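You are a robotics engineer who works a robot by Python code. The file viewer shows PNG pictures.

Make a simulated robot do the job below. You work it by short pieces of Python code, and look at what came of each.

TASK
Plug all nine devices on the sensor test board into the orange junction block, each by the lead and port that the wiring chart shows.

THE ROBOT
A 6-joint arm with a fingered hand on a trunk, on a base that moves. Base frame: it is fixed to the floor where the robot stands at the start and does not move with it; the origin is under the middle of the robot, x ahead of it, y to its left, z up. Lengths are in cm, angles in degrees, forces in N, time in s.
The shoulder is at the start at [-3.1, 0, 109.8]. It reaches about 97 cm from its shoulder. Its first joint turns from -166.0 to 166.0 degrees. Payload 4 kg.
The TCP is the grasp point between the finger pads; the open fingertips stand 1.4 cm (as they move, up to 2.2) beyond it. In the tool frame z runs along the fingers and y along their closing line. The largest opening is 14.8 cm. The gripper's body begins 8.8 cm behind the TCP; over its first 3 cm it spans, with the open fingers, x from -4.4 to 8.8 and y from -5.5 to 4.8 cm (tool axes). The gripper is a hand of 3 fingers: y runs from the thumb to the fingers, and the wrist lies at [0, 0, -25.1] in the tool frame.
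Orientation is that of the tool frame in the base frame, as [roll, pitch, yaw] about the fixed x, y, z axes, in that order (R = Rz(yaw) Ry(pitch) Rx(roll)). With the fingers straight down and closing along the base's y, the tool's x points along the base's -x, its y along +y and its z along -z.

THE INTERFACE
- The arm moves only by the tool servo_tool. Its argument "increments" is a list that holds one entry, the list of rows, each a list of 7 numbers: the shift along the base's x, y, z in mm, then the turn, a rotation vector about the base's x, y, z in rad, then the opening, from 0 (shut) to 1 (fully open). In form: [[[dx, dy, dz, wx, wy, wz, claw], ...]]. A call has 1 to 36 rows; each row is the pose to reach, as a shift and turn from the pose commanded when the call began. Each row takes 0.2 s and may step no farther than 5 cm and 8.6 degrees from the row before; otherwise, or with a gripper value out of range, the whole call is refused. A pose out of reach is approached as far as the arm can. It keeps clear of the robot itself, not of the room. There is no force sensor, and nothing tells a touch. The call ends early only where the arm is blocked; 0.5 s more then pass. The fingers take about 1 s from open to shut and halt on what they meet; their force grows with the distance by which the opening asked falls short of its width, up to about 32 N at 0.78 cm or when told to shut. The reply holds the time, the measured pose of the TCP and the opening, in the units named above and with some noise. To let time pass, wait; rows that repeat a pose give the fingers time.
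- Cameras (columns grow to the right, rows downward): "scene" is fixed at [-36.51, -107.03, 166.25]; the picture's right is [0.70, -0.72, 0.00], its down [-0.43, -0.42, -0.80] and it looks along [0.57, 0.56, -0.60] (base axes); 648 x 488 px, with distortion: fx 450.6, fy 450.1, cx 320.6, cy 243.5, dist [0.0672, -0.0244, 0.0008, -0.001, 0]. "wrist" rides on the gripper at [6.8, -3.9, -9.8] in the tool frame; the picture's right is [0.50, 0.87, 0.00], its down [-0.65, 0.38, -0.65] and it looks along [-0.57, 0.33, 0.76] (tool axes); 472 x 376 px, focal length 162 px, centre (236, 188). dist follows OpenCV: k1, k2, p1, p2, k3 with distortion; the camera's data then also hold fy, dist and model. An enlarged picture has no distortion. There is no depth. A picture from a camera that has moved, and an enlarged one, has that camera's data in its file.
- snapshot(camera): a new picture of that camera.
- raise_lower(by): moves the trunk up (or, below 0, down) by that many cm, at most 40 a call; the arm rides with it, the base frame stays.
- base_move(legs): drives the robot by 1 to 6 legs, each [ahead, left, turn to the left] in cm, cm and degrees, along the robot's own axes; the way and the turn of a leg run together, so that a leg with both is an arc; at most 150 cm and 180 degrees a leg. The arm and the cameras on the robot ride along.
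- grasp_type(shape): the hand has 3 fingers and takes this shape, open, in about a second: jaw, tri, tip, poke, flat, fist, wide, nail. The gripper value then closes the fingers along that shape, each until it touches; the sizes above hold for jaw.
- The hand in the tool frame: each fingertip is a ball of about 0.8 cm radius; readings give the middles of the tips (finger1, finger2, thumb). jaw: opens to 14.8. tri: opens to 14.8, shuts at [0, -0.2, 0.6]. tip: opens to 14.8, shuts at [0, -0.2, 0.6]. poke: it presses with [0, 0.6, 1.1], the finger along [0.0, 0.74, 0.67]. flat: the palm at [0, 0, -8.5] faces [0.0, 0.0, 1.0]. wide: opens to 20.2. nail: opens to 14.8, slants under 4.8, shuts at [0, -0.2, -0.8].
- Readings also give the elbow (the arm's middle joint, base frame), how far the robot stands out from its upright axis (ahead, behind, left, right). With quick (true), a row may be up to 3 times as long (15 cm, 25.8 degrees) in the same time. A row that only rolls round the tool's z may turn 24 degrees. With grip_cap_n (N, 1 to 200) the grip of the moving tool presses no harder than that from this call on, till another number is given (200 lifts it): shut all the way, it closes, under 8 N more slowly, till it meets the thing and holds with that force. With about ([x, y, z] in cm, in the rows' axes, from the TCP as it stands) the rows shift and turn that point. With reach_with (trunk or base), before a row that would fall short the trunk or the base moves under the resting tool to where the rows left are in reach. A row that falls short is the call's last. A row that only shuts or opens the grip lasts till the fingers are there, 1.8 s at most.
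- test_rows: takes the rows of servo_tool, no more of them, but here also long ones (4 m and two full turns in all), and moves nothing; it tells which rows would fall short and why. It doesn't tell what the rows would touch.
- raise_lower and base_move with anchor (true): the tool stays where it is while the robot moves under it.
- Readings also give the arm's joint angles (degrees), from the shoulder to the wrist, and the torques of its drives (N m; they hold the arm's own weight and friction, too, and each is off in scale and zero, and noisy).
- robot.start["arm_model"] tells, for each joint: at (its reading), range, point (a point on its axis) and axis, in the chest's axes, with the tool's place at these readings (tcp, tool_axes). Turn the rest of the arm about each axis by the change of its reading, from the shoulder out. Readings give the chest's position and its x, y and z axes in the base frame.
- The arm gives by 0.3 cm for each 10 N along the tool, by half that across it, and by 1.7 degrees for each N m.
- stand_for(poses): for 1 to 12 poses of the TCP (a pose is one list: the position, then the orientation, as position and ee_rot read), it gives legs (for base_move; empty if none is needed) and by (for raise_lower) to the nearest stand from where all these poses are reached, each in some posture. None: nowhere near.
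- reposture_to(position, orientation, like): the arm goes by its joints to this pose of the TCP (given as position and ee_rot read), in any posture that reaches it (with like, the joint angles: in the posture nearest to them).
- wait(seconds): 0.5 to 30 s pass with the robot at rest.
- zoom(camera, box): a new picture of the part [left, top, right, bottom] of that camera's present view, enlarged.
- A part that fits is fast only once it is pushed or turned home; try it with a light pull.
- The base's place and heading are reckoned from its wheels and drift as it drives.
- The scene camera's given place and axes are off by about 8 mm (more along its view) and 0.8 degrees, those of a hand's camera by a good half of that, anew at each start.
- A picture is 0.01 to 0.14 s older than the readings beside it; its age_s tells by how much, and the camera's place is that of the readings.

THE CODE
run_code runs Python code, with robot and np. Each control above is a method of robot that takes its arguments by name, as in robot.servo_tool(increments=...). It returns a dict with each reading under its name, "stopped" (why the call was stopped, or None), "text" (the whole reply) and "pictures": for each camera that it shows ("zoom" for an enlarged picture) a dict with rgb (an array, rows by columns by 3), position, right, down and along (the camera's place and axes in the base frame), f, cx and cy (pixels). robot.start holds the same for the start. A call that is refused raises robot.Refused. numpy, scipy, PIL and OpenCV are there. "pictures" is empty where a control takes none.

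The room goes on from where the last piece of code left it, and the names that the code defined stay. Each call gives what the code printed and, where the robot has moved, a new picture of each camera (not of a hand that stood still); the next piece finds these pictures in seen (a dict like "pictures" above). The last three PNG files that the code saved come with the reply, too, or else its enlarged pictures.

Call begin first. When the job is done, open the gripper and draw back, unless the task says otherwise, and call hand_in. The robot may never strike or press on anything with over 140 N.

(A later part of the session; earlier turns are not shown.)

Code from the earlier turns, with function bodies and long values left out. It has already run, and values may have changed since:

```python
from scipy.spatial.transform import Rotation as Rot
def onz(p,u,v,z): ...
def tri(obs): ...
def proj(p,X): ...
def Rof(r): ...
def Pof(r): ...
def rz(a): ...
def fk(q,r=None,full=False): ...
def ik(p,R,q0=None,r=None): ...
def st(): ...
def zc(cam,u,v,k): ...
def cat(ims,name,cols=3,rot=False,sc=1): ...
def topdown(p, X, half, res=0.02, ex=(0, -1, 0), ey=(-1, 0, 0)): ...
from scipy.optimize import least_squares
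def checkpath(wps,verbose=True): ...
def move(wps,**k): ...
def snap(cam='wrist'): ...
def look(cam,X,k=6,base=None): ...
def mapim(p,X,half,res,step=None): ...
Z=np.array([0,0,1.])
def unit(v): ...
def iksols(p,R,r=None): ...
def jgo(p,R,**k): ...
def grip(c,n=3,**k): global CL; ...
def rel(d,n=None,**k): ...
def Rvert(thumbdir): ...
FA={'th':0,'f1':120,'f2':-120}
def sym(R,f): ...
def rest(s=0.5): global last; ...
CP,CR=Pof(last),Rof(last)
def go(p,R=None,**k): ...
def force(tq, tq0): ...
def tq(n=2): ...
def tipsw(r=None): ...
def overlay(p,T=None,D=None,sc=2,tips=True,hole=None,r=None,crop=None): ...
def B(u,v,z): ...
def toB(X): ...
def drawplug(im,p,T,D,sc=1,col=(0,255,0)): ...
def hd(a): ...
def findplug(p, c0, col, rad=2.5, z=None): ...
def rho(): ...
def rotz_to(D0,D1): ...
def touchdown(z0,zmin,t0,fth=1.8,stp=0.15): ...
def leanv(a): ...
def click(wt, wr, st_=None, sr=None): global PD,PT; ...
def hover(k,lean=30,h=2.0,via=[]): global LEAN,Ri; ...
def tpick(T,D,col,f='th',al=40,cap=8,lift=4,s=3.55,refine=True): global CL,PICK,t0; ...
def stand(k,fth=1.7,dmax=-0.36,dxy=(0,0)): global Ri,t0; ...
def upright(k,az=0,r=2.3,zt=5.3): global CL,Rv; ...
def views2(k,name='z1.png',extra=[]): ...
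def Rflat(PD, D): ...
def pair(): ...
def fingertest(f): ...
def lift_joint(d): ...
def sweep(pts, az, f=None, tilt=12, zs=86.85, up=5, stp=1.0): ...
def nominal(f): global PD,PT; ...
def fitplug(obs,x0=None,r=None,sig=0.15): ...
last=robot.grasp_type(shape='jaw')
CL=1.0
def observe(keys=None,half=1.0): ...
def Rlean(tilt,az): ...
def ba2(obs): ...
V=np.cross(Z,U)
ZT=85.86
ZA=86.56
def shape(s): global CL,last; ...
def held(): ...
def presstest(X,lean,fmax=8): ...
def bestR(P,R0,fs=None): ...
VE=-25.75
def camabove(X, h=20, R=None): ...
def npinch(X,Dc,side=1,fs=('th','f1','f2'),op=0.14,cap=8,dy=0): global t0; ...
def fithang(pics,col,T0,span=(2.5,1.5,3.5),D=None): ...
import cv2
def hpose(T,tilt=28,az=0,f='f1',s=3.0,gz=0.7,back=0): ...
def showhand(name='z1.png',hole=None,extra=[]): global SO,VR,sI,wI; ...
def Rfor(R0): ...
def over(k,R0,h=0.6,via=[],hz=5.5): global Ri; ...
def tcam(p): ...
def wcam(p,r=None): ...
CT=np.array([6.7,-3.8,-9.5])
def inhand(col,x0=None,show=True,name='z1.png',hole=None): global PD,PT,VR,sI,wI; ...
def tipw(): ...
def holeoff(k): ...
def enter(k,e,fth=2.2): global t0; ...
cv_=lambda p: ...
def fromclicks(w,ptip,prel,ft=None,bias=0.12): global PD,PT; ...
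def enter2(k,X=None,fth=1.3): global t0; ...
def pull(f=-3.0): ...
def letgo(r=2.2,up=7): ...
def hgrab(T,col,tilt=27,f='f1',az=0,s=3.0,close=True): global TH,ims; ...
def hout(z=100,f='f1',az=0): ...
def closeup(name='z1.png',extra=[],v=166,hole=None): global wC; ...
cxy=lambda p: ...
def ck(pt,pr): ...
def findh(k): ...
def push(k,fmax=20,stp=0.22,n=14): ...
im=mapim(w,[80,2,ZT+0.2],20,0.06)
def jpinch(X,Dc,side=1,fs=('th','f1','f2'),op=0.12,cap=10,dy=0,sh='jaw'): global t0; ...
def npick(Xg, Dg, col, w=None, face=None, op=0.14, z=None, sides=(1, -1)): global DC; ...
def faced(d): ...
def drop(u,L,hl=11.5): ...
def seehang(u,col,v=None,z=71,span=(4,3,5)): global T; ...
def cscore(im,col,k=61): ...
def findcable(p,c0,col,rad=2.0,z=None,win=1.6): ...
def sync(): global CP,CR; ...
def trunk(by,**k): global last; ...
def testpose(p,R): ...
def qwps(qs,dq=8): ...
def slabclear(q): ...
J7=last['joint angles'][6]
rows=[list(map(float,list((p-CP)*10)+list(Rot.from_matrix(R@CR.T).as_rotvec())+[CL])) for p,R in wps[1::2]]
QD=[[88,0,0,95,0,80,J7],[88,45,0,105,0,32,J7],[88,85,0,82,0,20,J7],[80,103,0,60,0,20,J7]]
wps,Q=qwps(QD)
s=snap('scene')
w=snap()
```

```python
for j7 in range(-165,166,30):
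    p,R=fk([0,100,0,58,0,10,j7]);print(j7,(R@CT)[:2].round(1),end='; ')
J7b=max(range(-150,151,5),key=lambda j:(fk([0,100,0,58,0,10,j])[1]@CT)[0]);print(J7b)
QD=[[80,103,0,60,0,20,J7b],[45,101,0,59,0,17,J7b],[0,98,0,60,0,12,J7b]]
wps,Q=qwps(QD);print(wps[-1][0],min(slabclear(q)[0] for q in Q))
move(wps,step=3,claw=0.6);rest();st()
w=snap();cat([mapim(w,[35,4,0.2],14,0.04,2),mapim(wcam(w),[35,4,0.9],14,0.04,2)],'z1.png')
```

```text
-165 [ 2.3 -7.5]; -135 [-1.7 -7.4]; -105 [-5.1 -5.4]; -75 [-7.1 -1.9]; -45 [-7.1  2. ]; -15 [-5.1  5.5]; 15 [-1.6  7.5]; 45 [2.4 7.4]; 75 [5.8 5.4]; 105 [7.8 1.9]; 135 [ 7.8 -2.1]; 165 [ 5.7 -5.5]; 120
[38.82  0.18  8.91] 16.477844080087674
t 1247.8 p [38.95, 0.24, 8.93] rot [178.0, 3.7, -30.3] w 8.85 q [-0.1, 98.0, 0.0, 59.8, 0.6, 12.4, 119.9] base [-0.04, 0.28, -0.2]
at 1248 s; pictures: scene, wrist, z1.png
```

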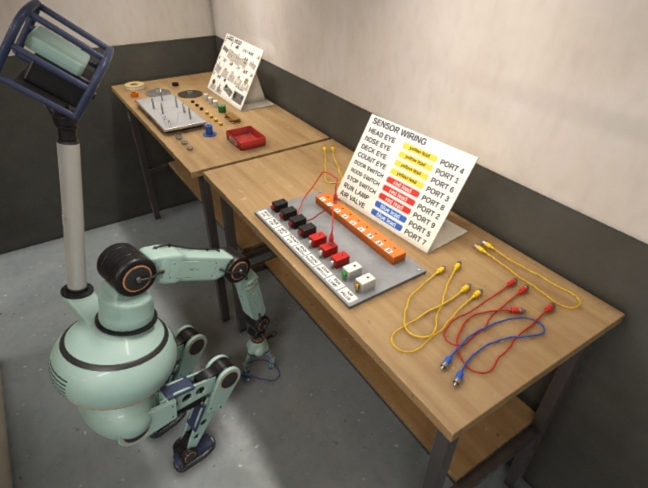

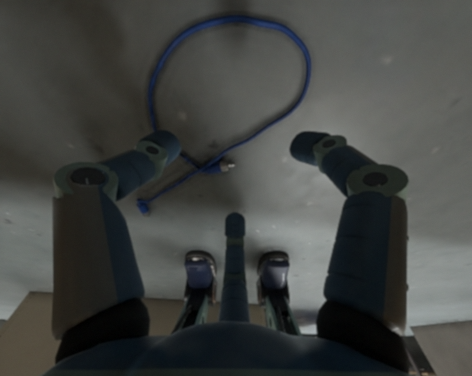

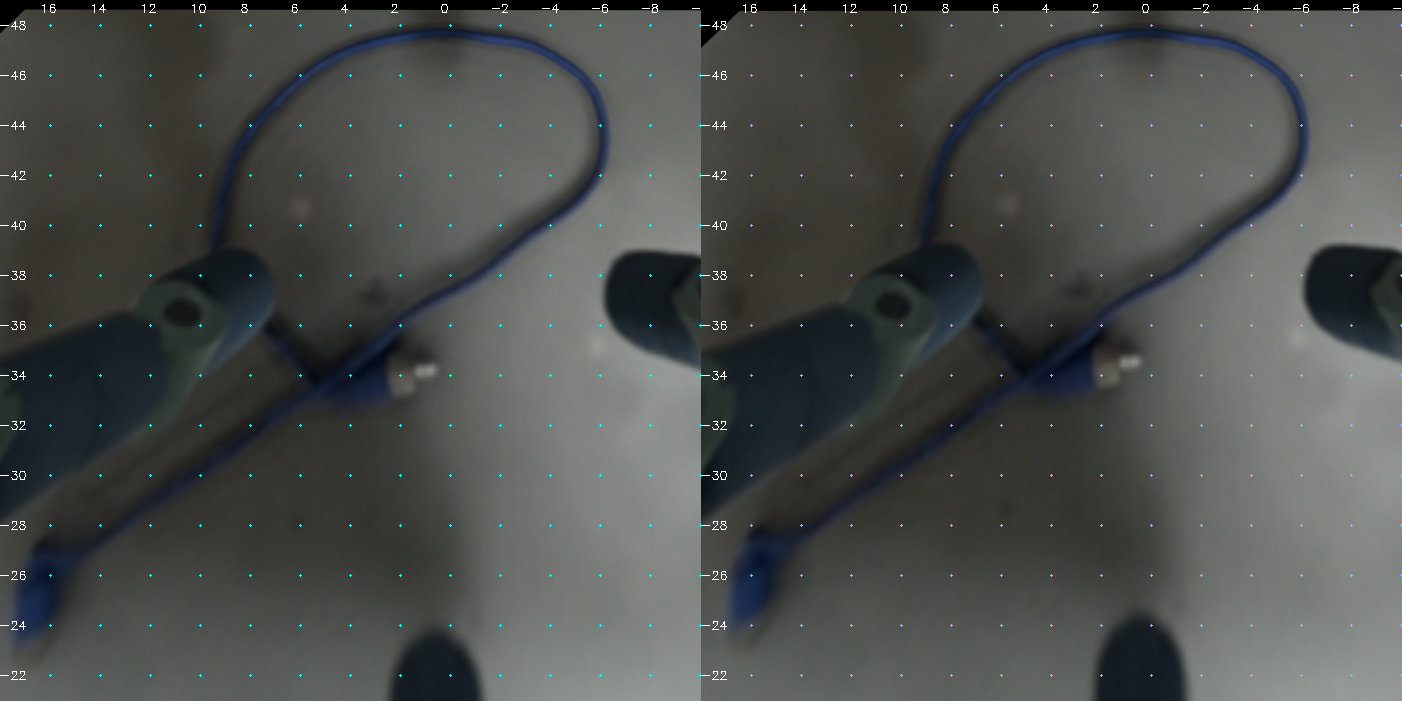

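```python
X=np.array([31.9,8.0,0.8]);Dc=unit(np.array([-0.56,0.83,0]))
c=[(np.trace(R@CR.T),sd,ff,R) for sd in (1,-1) for ff in FA for R in [sym(Rvert(sd*np.cross(Z,Dc)),ff)]];_,sd,ff,R=max(c,key=lambda a:a[0]);print(sd,ff)
P=X+0.3*Rvert(sd*np.cross(Z,Dc))[:,1]
print(testpose(np.r_[P[:2],5],R)[:200]);print(testpose(np.r_[P[:2],0.2],R)[:200]);checkpath([(np.r_[P[:2],5],R),(np.r_[P[:2],0.2],R)])
shape('nail');grip(0.16,n=2,grip_cap_n=10)
go(np.r_[P[:2],4.5],R,step=1.5,astep=4);rest();st()
w=zc('wrist',236,170,2);im=overlay(wcam(w),sc=2,tips=False,hole=X);cat([im],'z1.png')
```

```text
-1 th
would fall short: row 1 (row 1: joint 6 at its end (1 is at the shoulder); short by 2.0 cm and 5.0 degrees; another posture of the arm reaches the last pose; with reach_with the robot looks for a plac
every row is in reach
fingertips at the last pose, as now bent (base frame): [[32.1, 2.6, -0.4], [27.0, 10.0, -0.4], [36.1, 10.8, -0.4]]
BAD err 0.06 min [ -10.   99.    0.   49. -139.    1.  130.] max [ -2. 114.   0.  66.  -1.   8. 295.] end [ -9. 114.   0.  49. -29.   5. 184.]
BAD err 0.03 min [ -10.   99.    0.   62. -133.    2.  130.] max [ -2. 104.   0.  64.  -1.   8. 288.] end [ -10.  104.    0.   64. -133.    3.  288.]
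Traceback (most recent call last):
  File "code147", line 6, in <module>
    go(np.r_[P[:2],4.5],R,step=1.5,astep=4);rest();st()
    ~~^^^^^^^^^^^^^^^^^^^^^^^^^^^^^^^^^^^^^
  File "code22", line 35, in go
    def go(p,R=None,**k): return move([(np.array(p,float),CR if R is None else R)],**k)
                                 ~~~~^^^^^^^^^^^^^^^^^^^^^^^^^^^^^^^^^^^^^^^^^^^^^^^^^^
  File "code10", line 21, in move
    assert checkpath(wps,False),'path check failed'
           ~~~~~~~~~^^^^^^^^^^^
AssertionError: path check failed
at 1252 s; pictures: scene, wrist
```

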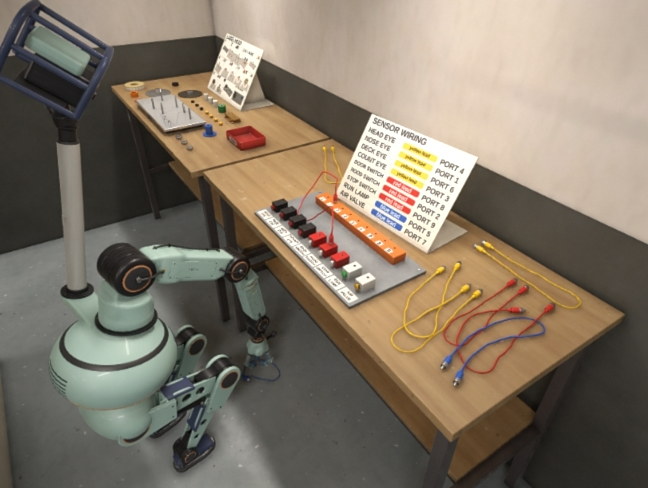

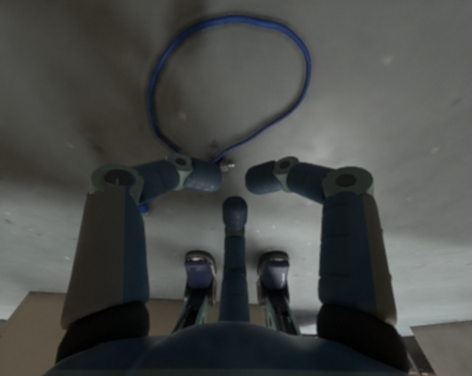

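```python
def qpos(p,q):
    q=np.array(q,float)
    def f(x): qq=q.copy();qq[[0,1,3]]=x;return fk(qq)[0]-p
    q[[0,1,3]]=least_squares(f,q[[0,1,3]]).x;return q
best=None
for j7 in np.arange(90,165,1.0):
    q=qpos(np.r_[X[:2],0.6],[-9,113,0,50,-22,7,j7]);R=fk(q)[1]
    for ff in FA:
        y=(R@rz(FA[ff]))[:,1];e=abs(y@Dc)
        if best is None or e+abs(j7-125)*1e-3<best[0]: best=(e+abs(j7-125)*1e-3,q,ff,y,R)
_,qf,ff,y,R=best;P=X+0.3*y;P[2]=0.6;print(qf,ff,R[:,2],y,R@CT)
qa=qpos(np.r_[P[:2],4.0],qf)
wps,Q=qwps([qa],3);move(wps,step=1.5,astep=3);rest();st();print(np.array(last['fingertips']),tipsw())
w=zc('wrist',236,170,2);im=overlay(wcam(w),sc=2,tips=False,hole=X);cat([im],'z1.png')
```

```text
[ -9.67 112.99   0.    48.03 -22.     7.   117.  ] f2 [-0.02 -0.01 -1.  ] [ 0.83  0.56 -0.02] [6.61 4.37 9.32]
t 1255.6 p [32.13, 8.06, 4.0] rot [179.5, 4.0, 4.5] w 2.36 q [-10.1, 105.7, 0.0, 58.0, -22.2, 6.9, 117.4] base [-0.04, 0.28, -0.2]
[[ 1.7   1.06 -0.75]
 [-1.67  0.99 -0.78]
 [ 0.05 -1.98 -0.81]] [[33.96  7.15  4.64]
 [30.6   6.95  4.9 ]
 [32.08 10.05  4.79]]
at 1256 s; pictures: scene, wrist, z1.png
```

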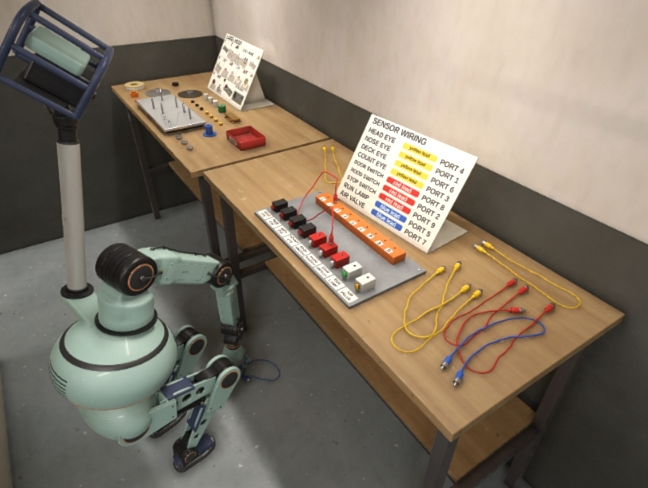

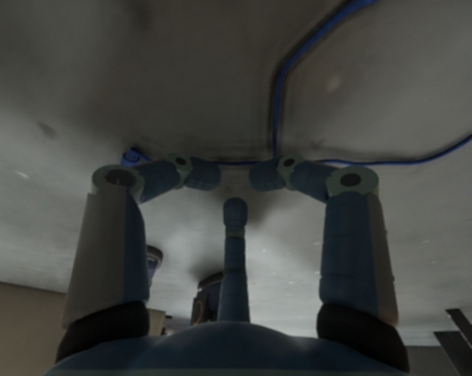

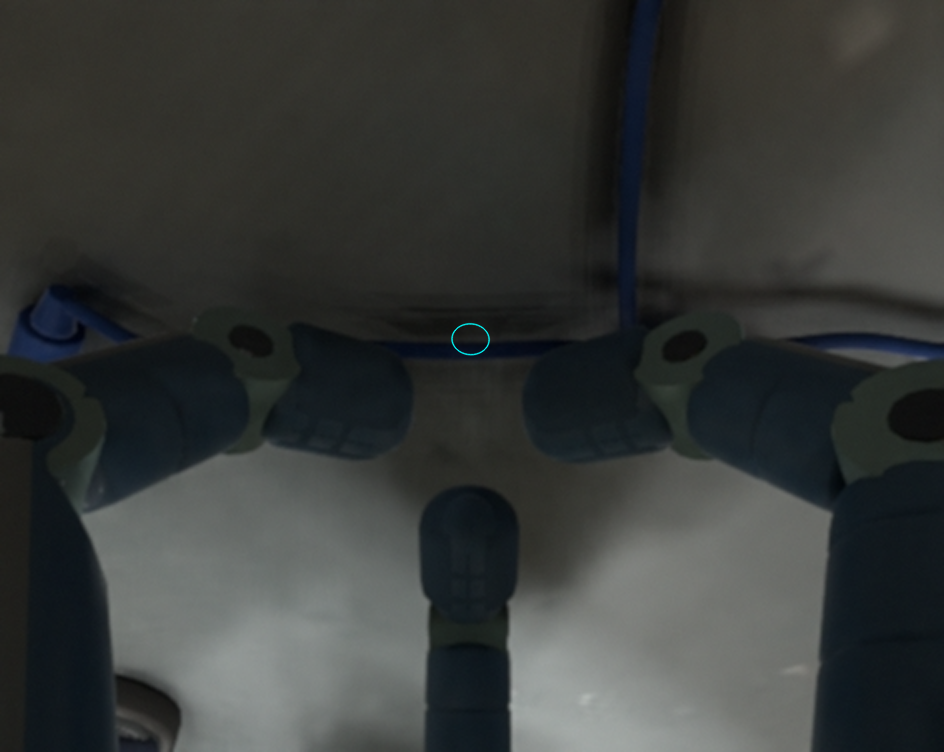

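```python
P=P-0.15*y
def goq(p,q,**k):
    wps,Q=qwps([qpos(np.array(p,float),q)],3);return move(wps,**k)
goq(np.r_[P[:2],1.4],qf,step=0.7,free=False);rest();t0=tq(2)
for z in (0.9,0.6,0.4,0.25,0.1):
    goq(np.r_[P[:2],z],qf,free=False);F=force(tq(2),t0);print(z,last['position'],F)
    if F[2]>3 or Pof(last)[2]-z>0.3: break
grip(0,n=3);print(rho(),last['grip_width'])
goq(np.r_[P[:2],3],qf,step=0.7,free=False);print(rho(),last['grip_width'])
goq([34,5,9],qf,step=1);rest();print(rho())
s=look('scene',[33,6,5],6);w=snap();cat([s['rgb'],np.clip(w['rgb']*1.6,0,255).astype(np.uint8)],'z1.png')
```

```text
0.9 [32.06, 8.09, 0.96] [ 0.04 -0.24 -0.19]
0.6 [32.09, 8.05, 0.49] [-0.03 -0.08  0.3 ]
0.4 [32.01, 8.07, 0.39] [0.02 0.22 2.14]
0.25 [32.16, 7.98, 0.19] [-0.52  0.59  1.78]
0.1 [32.08, 7.99, 0.14] [-0.28  0.04  2.43]
[0.9  0.82 0.79] 0.0
[0.71 0.81 0.79] 0.0
[0.61 0.81 0.77]
at 1274 s; pictures: scene, wrist, z1.png
```

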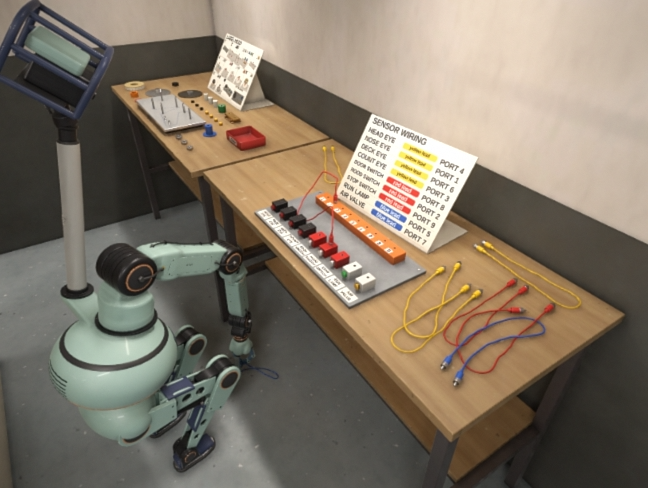

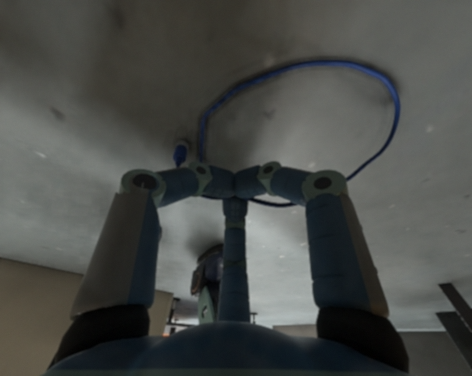

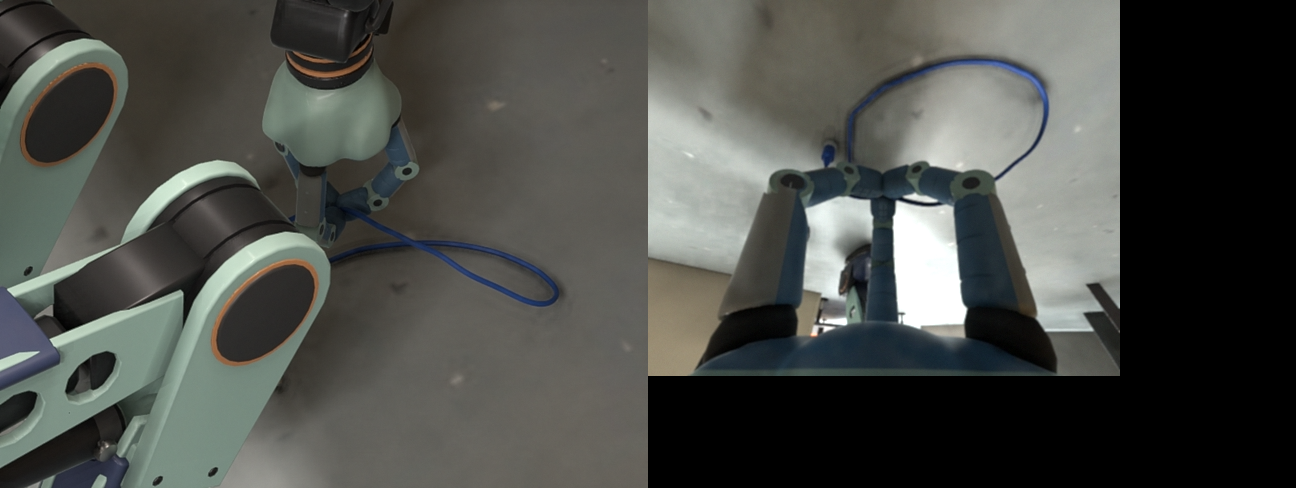

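```python
QU=[[0,100,0,60,0,12,118],[45,101,0,59,0,17,118],[80,103,0,58,0,20,118],[86,85,0,78,0,22,118]]
wps,Q=qwps(QU,5);print(min(slabclear(q)[0] for q in Q));move(wps,step=2,astep=4);rest();print(rho())
w1=snap()
wps,Q=qwps([[86,55,0,92,0,35,118]],5);move(wps,step=2,astep=4);rest();st();print(rho())
s=look('scene',CP-20*Z,2.2);cat([s['rgb'],zc('wrist',236,180,2)['rgb'],w1['rgb']],'z1.png',3)
```

```text
16.32494732193443
[0.63 0.8  0.77]
t 1297.0 p [-5.93, -53.64, 51.57] rot [166.5, -3.8, -113.8] w 0.0 q [86.3, 54.9, 0.0, 92.3, 0.5, 34.8, 117.2] base [-0.04, 0.28, -0.2]
[0.63 0.8  0.77]
at 1299 s; pictures: scene, wrist, z1.png
```

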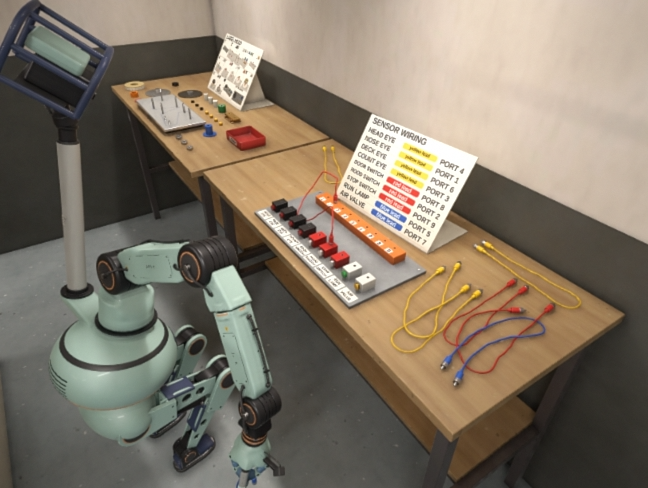

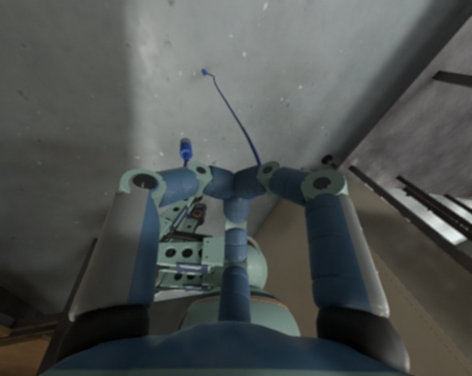

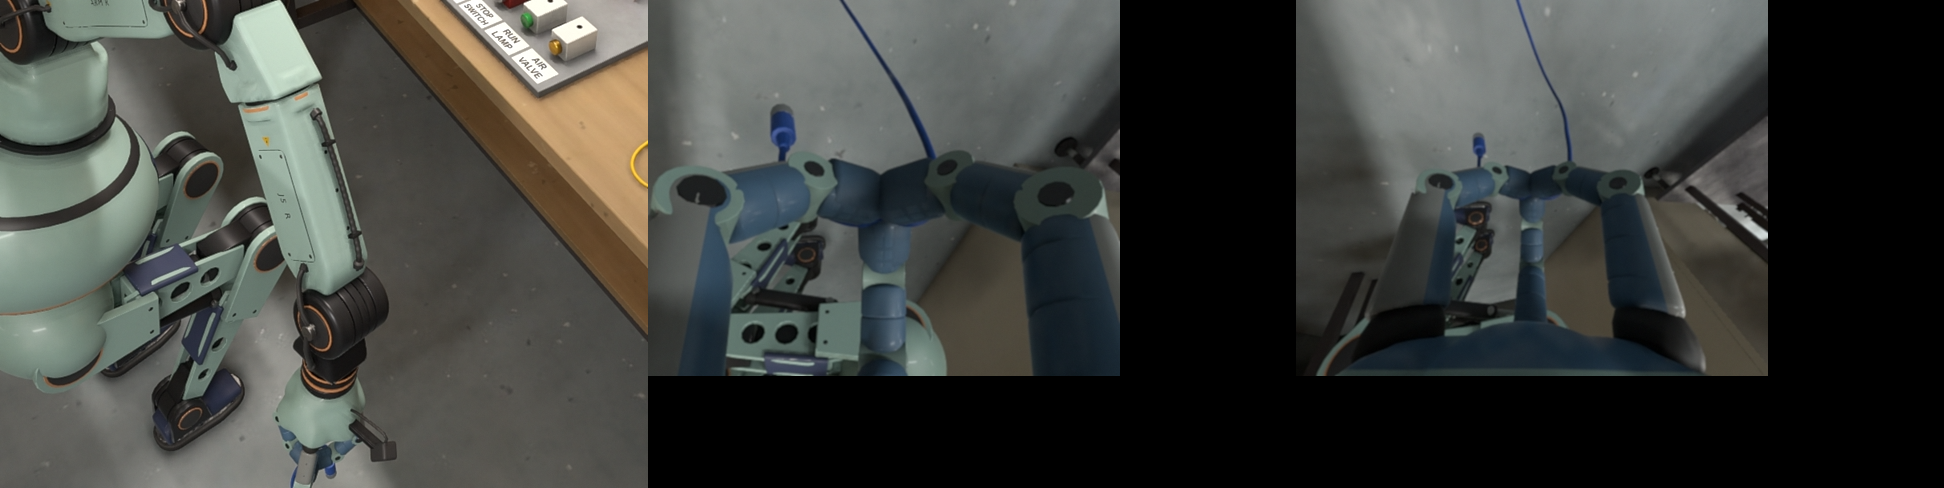

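```python
wps,Q=qwps([[86,25,0,98,0,58,118],[80,5,0,92,0,80,118]],5);move(wps,step=2.2,astep=4)
trunk(12.5);trunk(12.4)
wps,Q=qwps([[70,0,0,68,0,92,118]],4);print(wps[-1][0],wps[-1][1][:,2]);move(wps,step=2,astep=4);rest();st();print(rho())
s=look('scene',CP-28*Z,1.6);cat([s['rgb'],zc('wrist',236,150,1.5)['rgb']],'z1.png',3)
```

```text
None chest [-6.49, 0.0, 98.14] pitch 11.9 out [26.0, 31.7, 36.4, 52.3] [-12.5, 19.2] [8.88, -42.28, 106.85] [75.1, 6.0, 0.0, 90.5, -2.4, 81.1, 123.3]
None chest [-6.1, -0.06, 110.12] pitch 8.9 out [26.0, 29.4, 36.4, 52.3] [-24.9, 6.8] [8.81, -42.38, 119.25] [73.3, 6.6, 0.0, 90.5, -5.4, 81.4, 125.5]
[ 16.08 -40.47 137.37] [-0.03 -0.32 -0.95]
t 1315.5 p [16.31, -40.4, 137.27] rot [-179.7, -18.8, -96.5] w 0.0 q [69.8, 0.2, 0.0, 67.7, -0.1, 92.1, 118.0] base [-0.04, 0.28, -0.2]
[0.63 0.8  0.77]
at 1317 s; pictures: scene, wrist, z1.png
```

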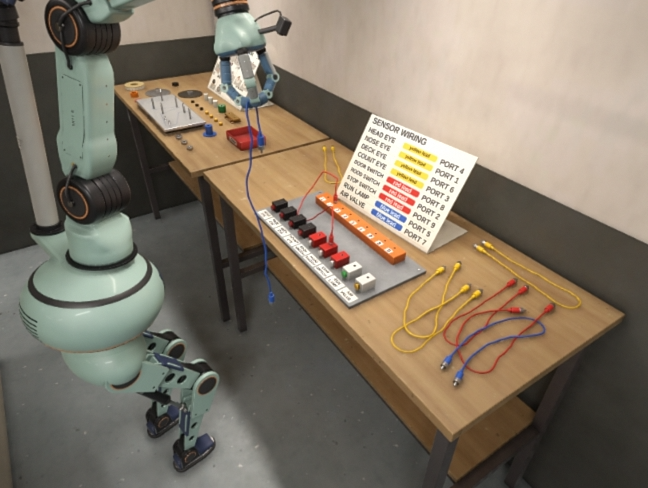

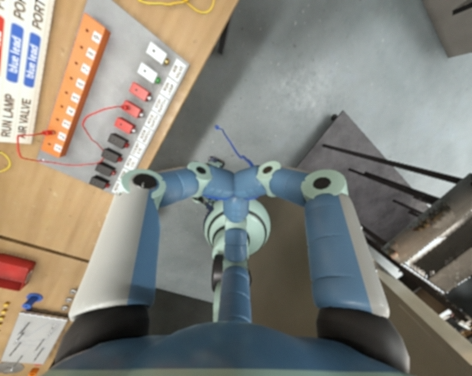

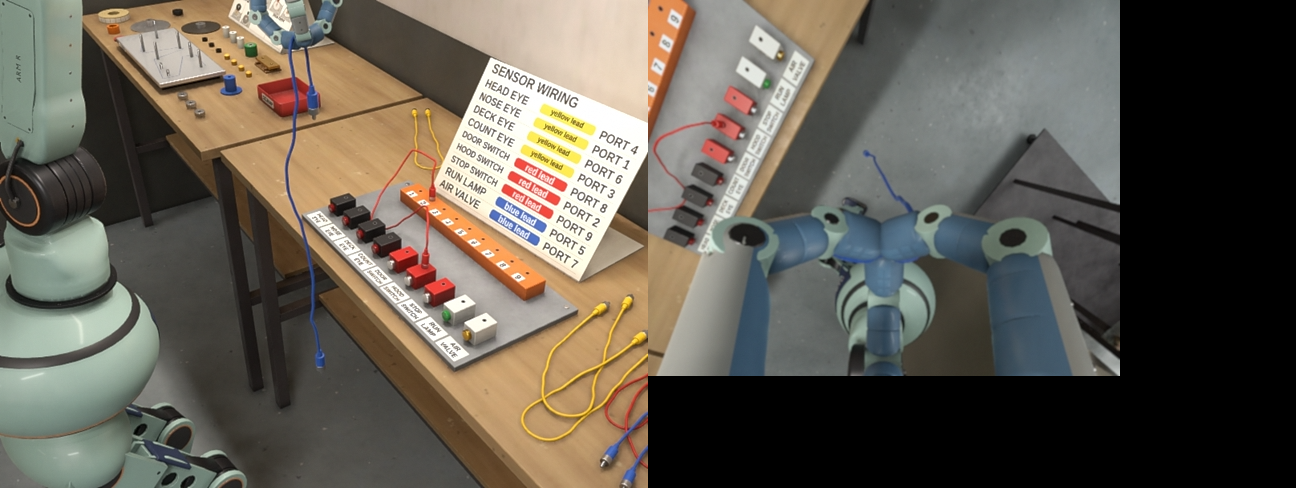

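```python
w=zc('wrist',236,150,1.5)
Xl,res=tri([(s,320,368),(w,865-648,152)]);print(Xl,res,Xl-Pof(last))
dl=Pof(last)-Xl;zt=ZT+dl[2]+4;print(zt)
q0=np.array(last['joint angles'],float)
qa=qpos(np.r_[B(10,-33,zt)],[30,0,0,65,0,92,118]);qb=qpos(B(-17,-30,zt),[0,0,0,65,0,92,118]);qc=qpos(B(-17,-16,zt),[0,0,0,65,0,95,118]);print(qa,qb,qc,fk(qc)[1][:,2])
wps,Q=qwps([qa,qb,qc],4);move(wps,step=1.8,astep=3);rest(2);st()
s=look('scene',CP-35*Z,2);cat([s['rgb'],zc('wrist',236,150,1.5)['rgb']],'z1.png',3)
```

```text
[ 13.41 -42.46  88.7 ] [0.48, 0.48] [ -2.9   -2.06 -48.57]
138.4252140154267
[ 39.77 -17.11   0.    80.55   0.    92.   118.  ] [ -8.5  -14.58   0.    76.44   0.    92.   118.  ] [ -2.32   7.17   0.    49.96   0.    95.   118.  ] [ 0.32  0.02 -0.95]
Traceback (most recent call last):
  File "code152", line 6, in <module>
    wps,Q=qwps([qa,qb,qc],4);move(wps,step=1.8,astep=3);rest(2);st()
                             ~~~~^^^^^^^^^^^^^^^^^^^^^^
  File "code10", line 22, in move
    r=path(wps,**k)
  File "code22", line 32, in path
    r=servo([list((p-p0)*10)+list(Rot.from_matrix(R@R0.T).as_rotvec())+[CL] for p,R in ch],**k)
  File "code22", line 6, in servo
    last=robot.servo_tool(increments=[rows],**k)
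Refused: row 1 steps farther than a row can; nothing moved
at 1325 s; pictures: scene, wrist, 2241_zoom.png
```

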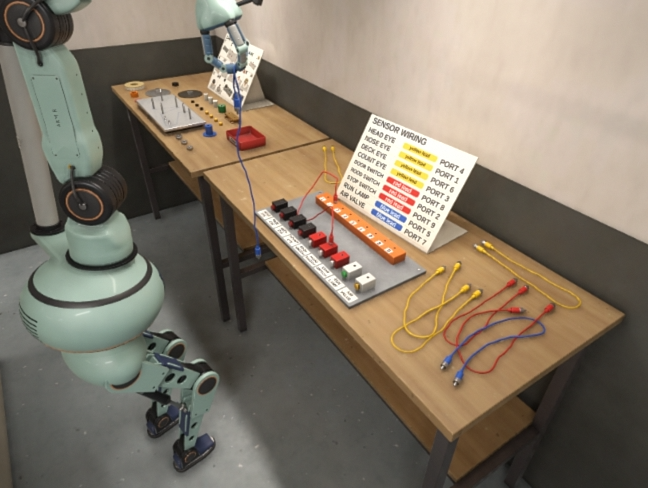

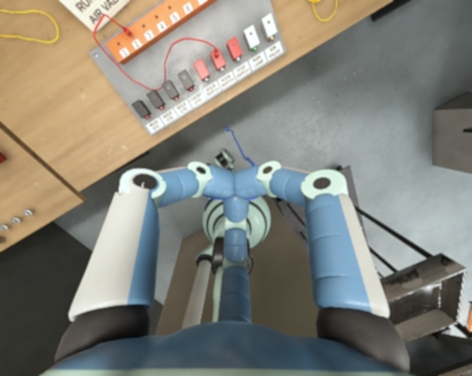

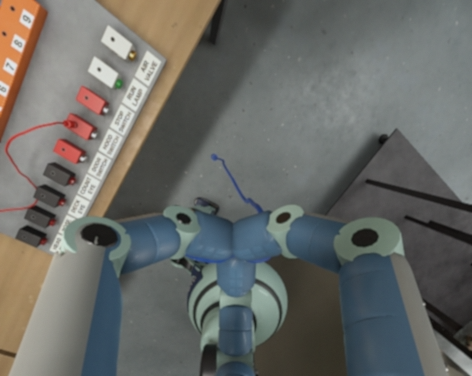

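```python
print(CP,Pof(last),last['text'][:600]);st()
rest(1);print(Pof(last),last['joint angles'])
```

```text
[ 30.52 -13.55 138.25] [ 26.05 -23.38 138.44] clock: 1324.3
position: [26.05, -23.38, 138.44]
ee_rot: [-177.1, -18.1, -71.2]
grip_width: 0.0
shape: nail
fingertips: [[0.58, 0.24, -0.89], [-0.67, 0.43, -0.76], [-0.03, -0.77, -0.72]]
joint angles: [44.2, -14.8, 0.0, 78.7, 0.3, 92.2, 117.8]
joint torques: [0.65, -6.9, 0.52, -5.38, -0.24, -0.57, 0.07]
elbow: [-1.64, 3.92, 147.31]
out of reach, approached as far as the arm can: row 15 (row 15: the arm would meet the robot's body; short by 1.4 cm and 2.0 degrees)
joints allow a turn about the tool's z of: [50.0, -290.0]
trunk travel left (down, up): [-24.9, 6.8]
robot x, y, heading: [-0.04, 0.2
t 1324.3 p [26.05, -23.38, 138.44] rot [-177.1, -18.1, -71.2] w 0.0 q [44.2, -14.8, 0.0, 78.7, 0.3, 92.2, 117.8] base [-0.04, 0.28, -0.2]
[ 26.04 -23.43 138.45] [44.3, -14.7, 0.0, 78.6, 0.5, 92.2, 117.7]
at 1327 s; pictures: scene, wrist
```

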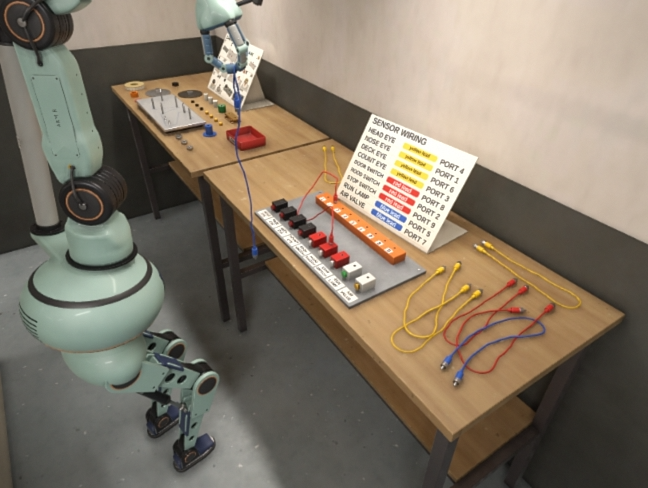

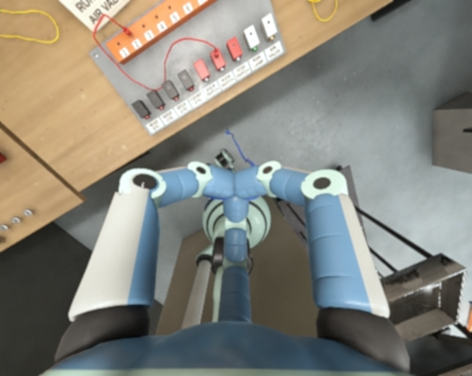

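```python
def servo(rows,free=True,**k):
    global last,CP,CR
    rows=[list(map(float,r)) for r in rows]
    last=robot.servo_tool(increments=[rows],**k)
    e=np.array(rows[-1]);CP=CP+e[:3]/10;CR=Rot.from_rotvec(e[3:6]).as_matrix()@CR
    short=[l for l in last['text'].split('\n') if l.startswith('out of reach')]
    if short and not last['stopped']: last['stopped']=short[0]
    if last['stopped']:
        print('STOPPED',last['stopped']);CP,CR=Pof(last),Rof(last)
    elif free and np.abs(e[:6]).max()>0:
        g=0.5 if np.linalg.norm(e[:3])>80 or np.linalg.norm(e[3:6])>0.4 else 0.15
        CP=CP+g*(Pof(last)-CP);CR=Rot.from_rotvec(g*Rot.from_matrix(Rof(last)@CR.T).as_rotvec()).as_matrix()@CR
    return last
sync()
qs=[[48,-4,0,61,0,98,118],[20,-4,0,60,0,100,118],[-8,-3,0,60,0,100,118]]
for q in qs: print(toB(fk(q)[0]),fk(q)[1][:,2])
wps,Q=qwps(qs,4);move(wps,step=1.8,astep=3);rest(2);st()
s=look('scene',CP-40*Z,2);cat([s['rgb'],zc('wrist',236,150,1.5)['rgb']],'z1.png',3)
```

```text
[ 17.54 -29.53 142.16] [ 0.14 -0.31 -0.94]
[ -0.   -23.62 140.93] [ 0.24 -0.14 -0.96]
[-18.41 -25.34 139.88] [ 0.24  0.05 -0.97]
t 1341.4 p [40.11, 5.34, 139.96] rot [-172.3, -12.1, -20.9] w 0.0 q [-8.1, -3.2, 0.0, 60.1, -0.3, 100.0, 117.9] base [-0.04, 0.28, -0.2]
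at 1343 s; pictures: scene, wrist, z1.png
```

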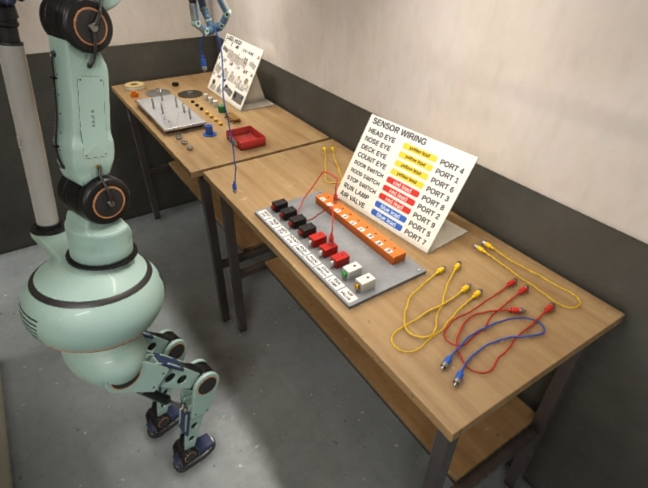

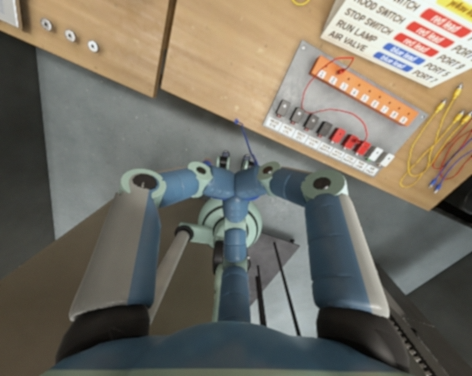

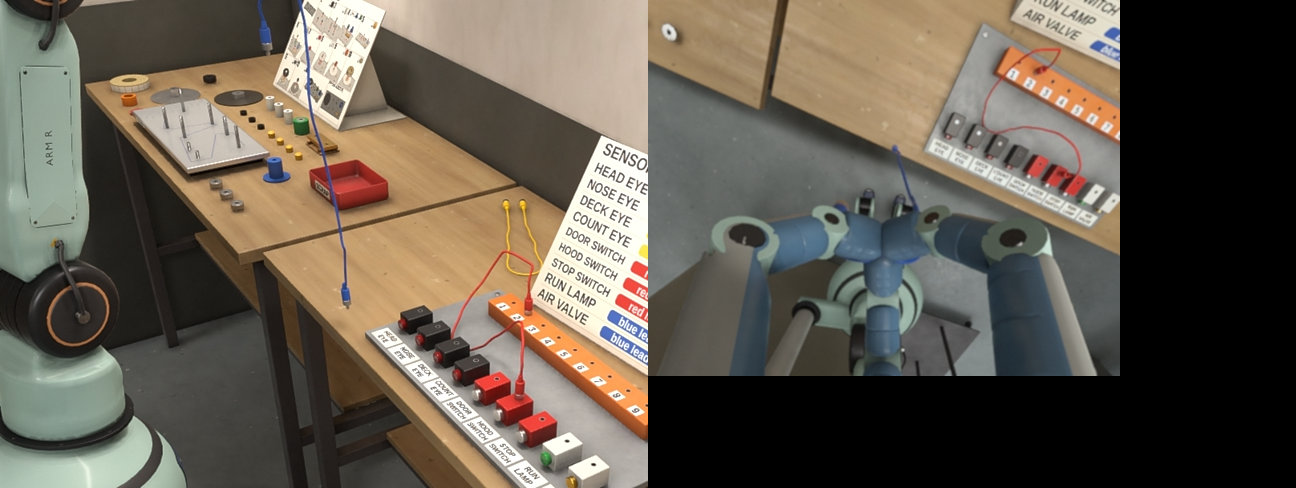

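```python
qa=qpos(B(-14,-16,139.5),[0,0,0,55,0,95,-60]);print(qa)
wps,Q=qwps([[-8,-3,0,60,0,100,-60],qa],5);move(wps,step=1.5,astep=6);rest(2)
Rd=rotz_to(CR@np.array([1.,0,0]),CR@np.array([1.,0,0]))@CR
ax=np.cross(CR[:,2],-Z);Rd=Rot.from_rotvec(unit(ax)*np.arcsin(np.linalg.norm(ax))).as_matrix()@CR
s1=look('scene',B(-18,-12,98),3)
move([(B(-16,-16,134),CR),(B(-29,-15,120),Rd),(B(-32,-9,110),Rd),(B(-20,-3,102),Rd)],step=1.3,astep=3);rest(1)
s2=look('scene',B(-22,-10,92),3.5);cat([s1['rgb'],s2['rgb']],'z1.png');st()
```

```text
[  1.27   5.84   0.    50.15   0.    95.   -60.  ]
t 1370.8 p [62.41, 2.06, 102.02] rot [179.9, 0.3, 148.5] w 0.0 q [-1.9, 40.5, 0.0, 53.6, -0.4, 76.7, -56.5] base [-0.04, 0.28, -0.2]
at 1371 s; pictures: scene, wrist, z1.png
```

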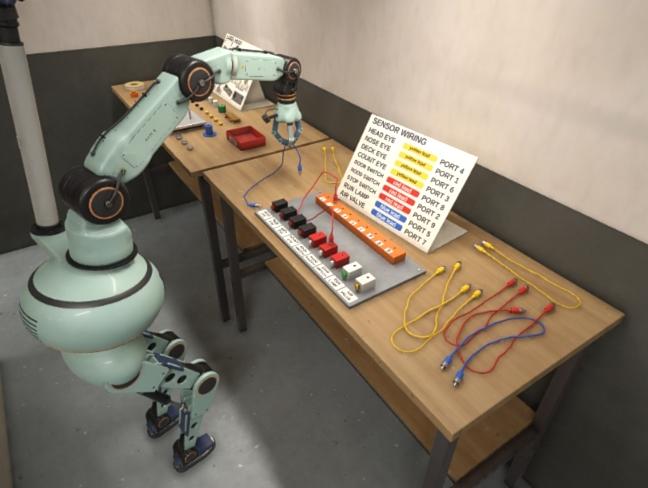

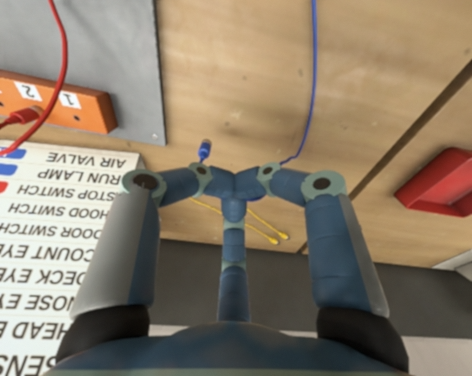

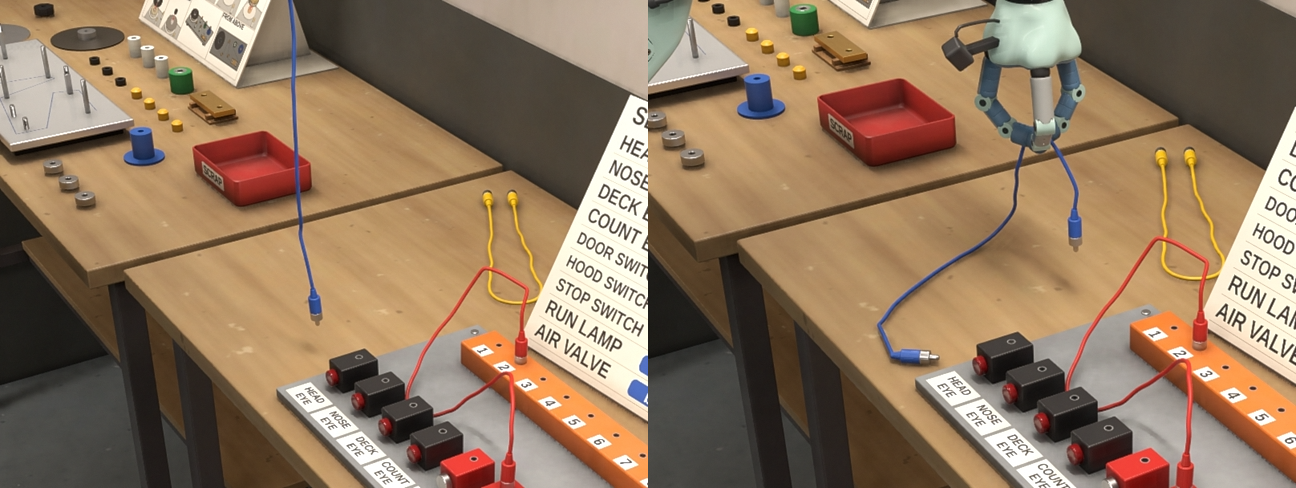

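```python
move([(B(-21,-3,99),CR),(B(-25,-3,94),CR),(B(-31,-3,87.0),CR)],step=1.0);grip(0.16,n=3);rel([0,0,6],n=4)
shape('jaw');jgo(B(-22,-12,101),sym(Rvert(-V),'th'),claw=1.0);rest()
w=snap();cat([mapim(w,B(-25,-10,ZT+0.2),19,0.05),look('scene',B(-25,-10,ZT),4)['rgb']],'z1.png')
```

```text
at 1384 s; pictures: scene, wrist, z1.png
```

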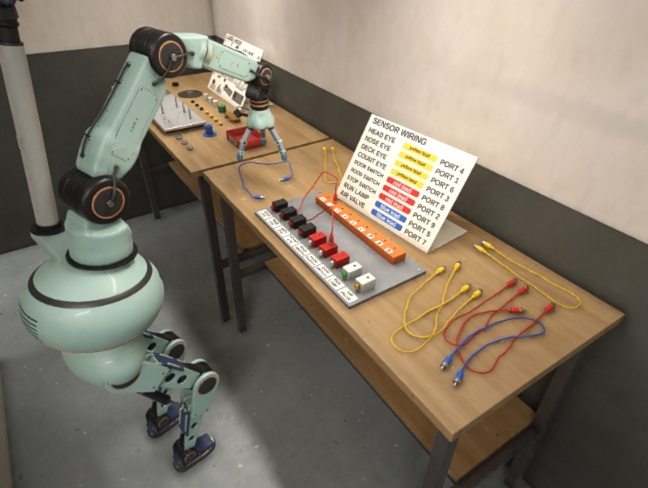

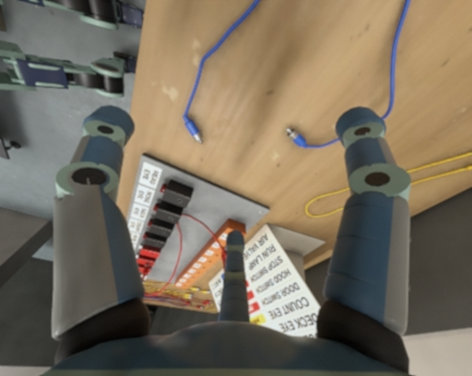

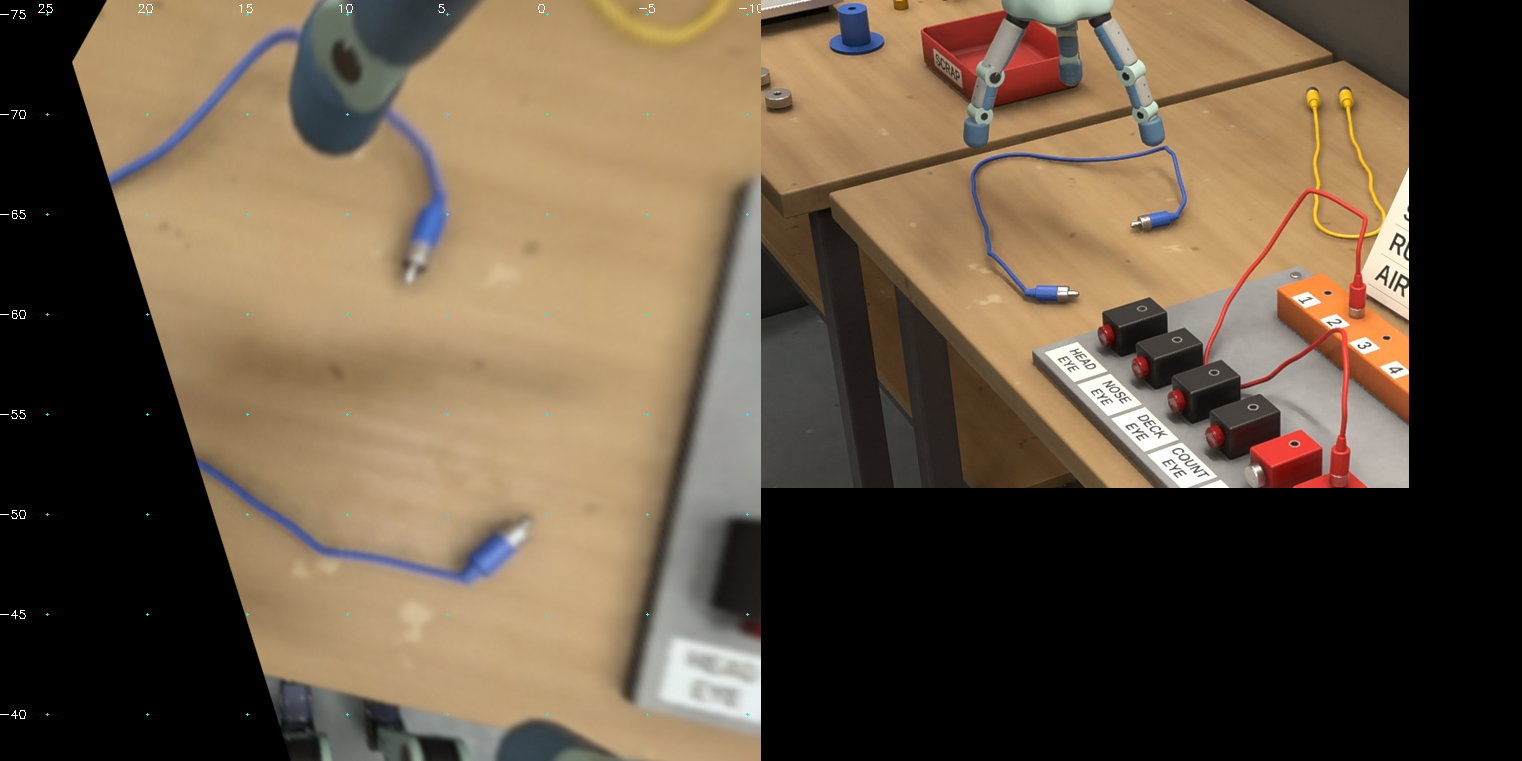

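```python
def cabledir(p,S,Dp,col,r0=0.8,r1=2.6,z=ZT+0.55):
    im,P=topdown(p,[S[0],S[1],z],3.6,0.04);Sc=cscore(np.ascontiguousarray(im),col);best=(-1e9,)
    for a in np.radians(np.arange(0,360,2)):
        d=hd(a)
        if d@Dp>np.cos(np.radians(40)): continue
        rr=np.linspace(r0,r1,12);n=im.shape[0]//2;i=np.round(n-rr*d[0]/0.04).astype(int);j=np.round(n-rr*d[1]/0.04).astype(int);v=np.sort(Sc[i,j])[:9].mean()
        if v>best[0]: best=(v,d)
    return best[1],best[0]
def sleeve(c0,col,rad=2.0,k=4):
    global TP,DP,SP,DK,wS
    wS=wcam(look('wrist',np.r_[c0[:2],ZA],k));TP,DP,fit=findplug(wS,np.r_[c0[:2],ZA],col,rad);SP=TP-4.7*DP;DK,v=cabledir(wS,SP,DP,col)
    im=drawplug(wS['rgb'].copy(),wS,TP,DP)
    for r in (0,1.5,3): cv2.circle(im,tuple(np.round(proj(wS,SP+r*DK-0.1*r*Z)).astype(int).tolist()),2,(255,255,0),-1)
    print('plug tip',TP,'dir %.0f fit %.2f'%(np.degrees(np.arctan2(DP[1],DP[0])),fit),'cable dir %.0f score %.2f'%(np.degrees(np.arctan2(DK[1],DK[0])),v),'bend %.0f'%np.degrees(np.arctan2(np.cross(-DK,DP)[2],-DK@DP)))
    return im
im=sleeve([48,2.8],'b');cat([im],'z1.png',sc=2)
```

```text
plug tip [50.01  0.62 86.56] dir -49 fit 0.78 cable dir 74 score 1.21 bend 57
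at 1384 s; pictures: z1.png
```

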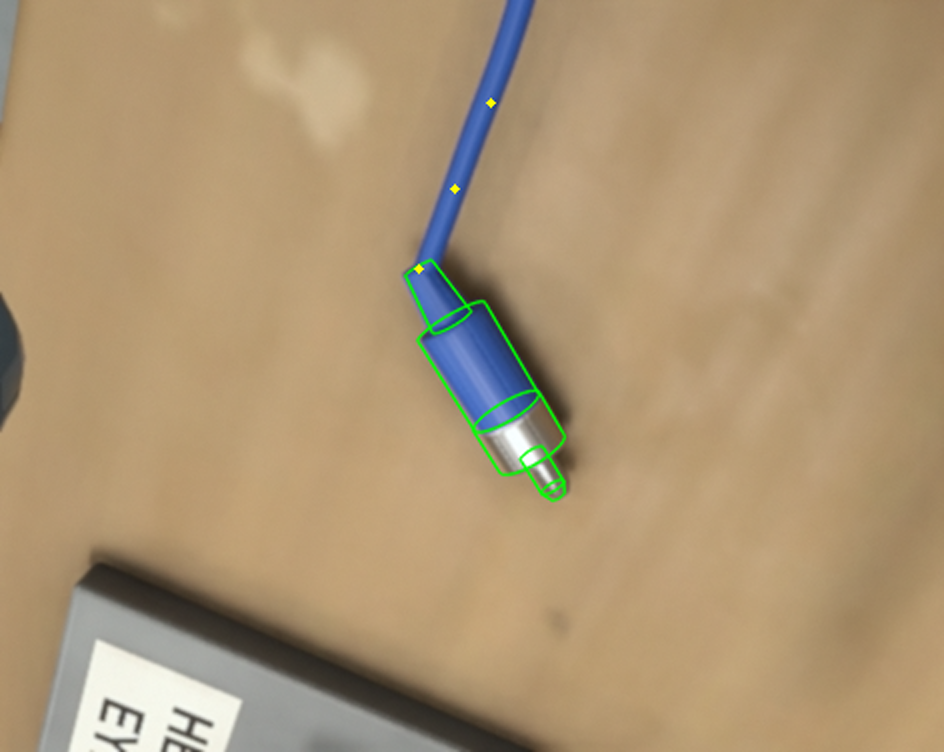

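```python
def sppose(d=1.5,side=None,extra=4):
    e=-DK;bend=np.degrees(np.arctan2(np.cross(e,DP)[2],e@DP));side=side or (1 if bend>0 else -1)
    n=rz(side*(90-extra))@e;bis=rz(side*(30-extra))@e;R0=Rvert(n)
    ff=max(FA,key=lambda f:(sym(R0,f)@CT)@bis);P=SP+d*DK-0.3*n;P[2]=SP[2]-0.45
    return P,sym(R0,ff),ff
def spick(d=1.5,side=None,op=0.14,cap=10,extra=4,lift=7,look_=False):
    global t0
    P,R,ff=sppose(d,side,extra);assert iksols(P,R) is not None,'no ik'
    shape('nail');jgo(P+6*Z,R,claw=op,grip_cap_n=cap);go(P+2.2*Z,R);rest()
    if look_: return
    go(P+1.2*Z,R,free=False);t0=tq(2);F=touchdown(P[2]+0.25,P[2]-0.35,t0,2.0,0.15);z=Pof(last)[2]
    grip(0,n=2);r1=rho();rel([0,0,2.4],n=4,free=False);rel([0,0,lift-2.4],n=6,free=False);rest(1)
    print('spick',ff,'z %.2f F %.1f'%(z,F[2]),r1,rho(),last['grip_width'],last['joint angles'])
spick()
w=zc('wrist',236,165,3.5);s=look('scene',CP-2*Z,6);cat([w['rgb'],s['rgb']],'z1.png',sc=1.4)
```

```text
spick th z 86.02 F 5.0 [1.01 1.2  0.99] [0.88 0.92 1.01] 0.14 [-6.8, 23.3, 0.0, 102.2, -1.5, 45.8, -152.0]
at 1405 s; pictures: scene, wrist, z1.png
```

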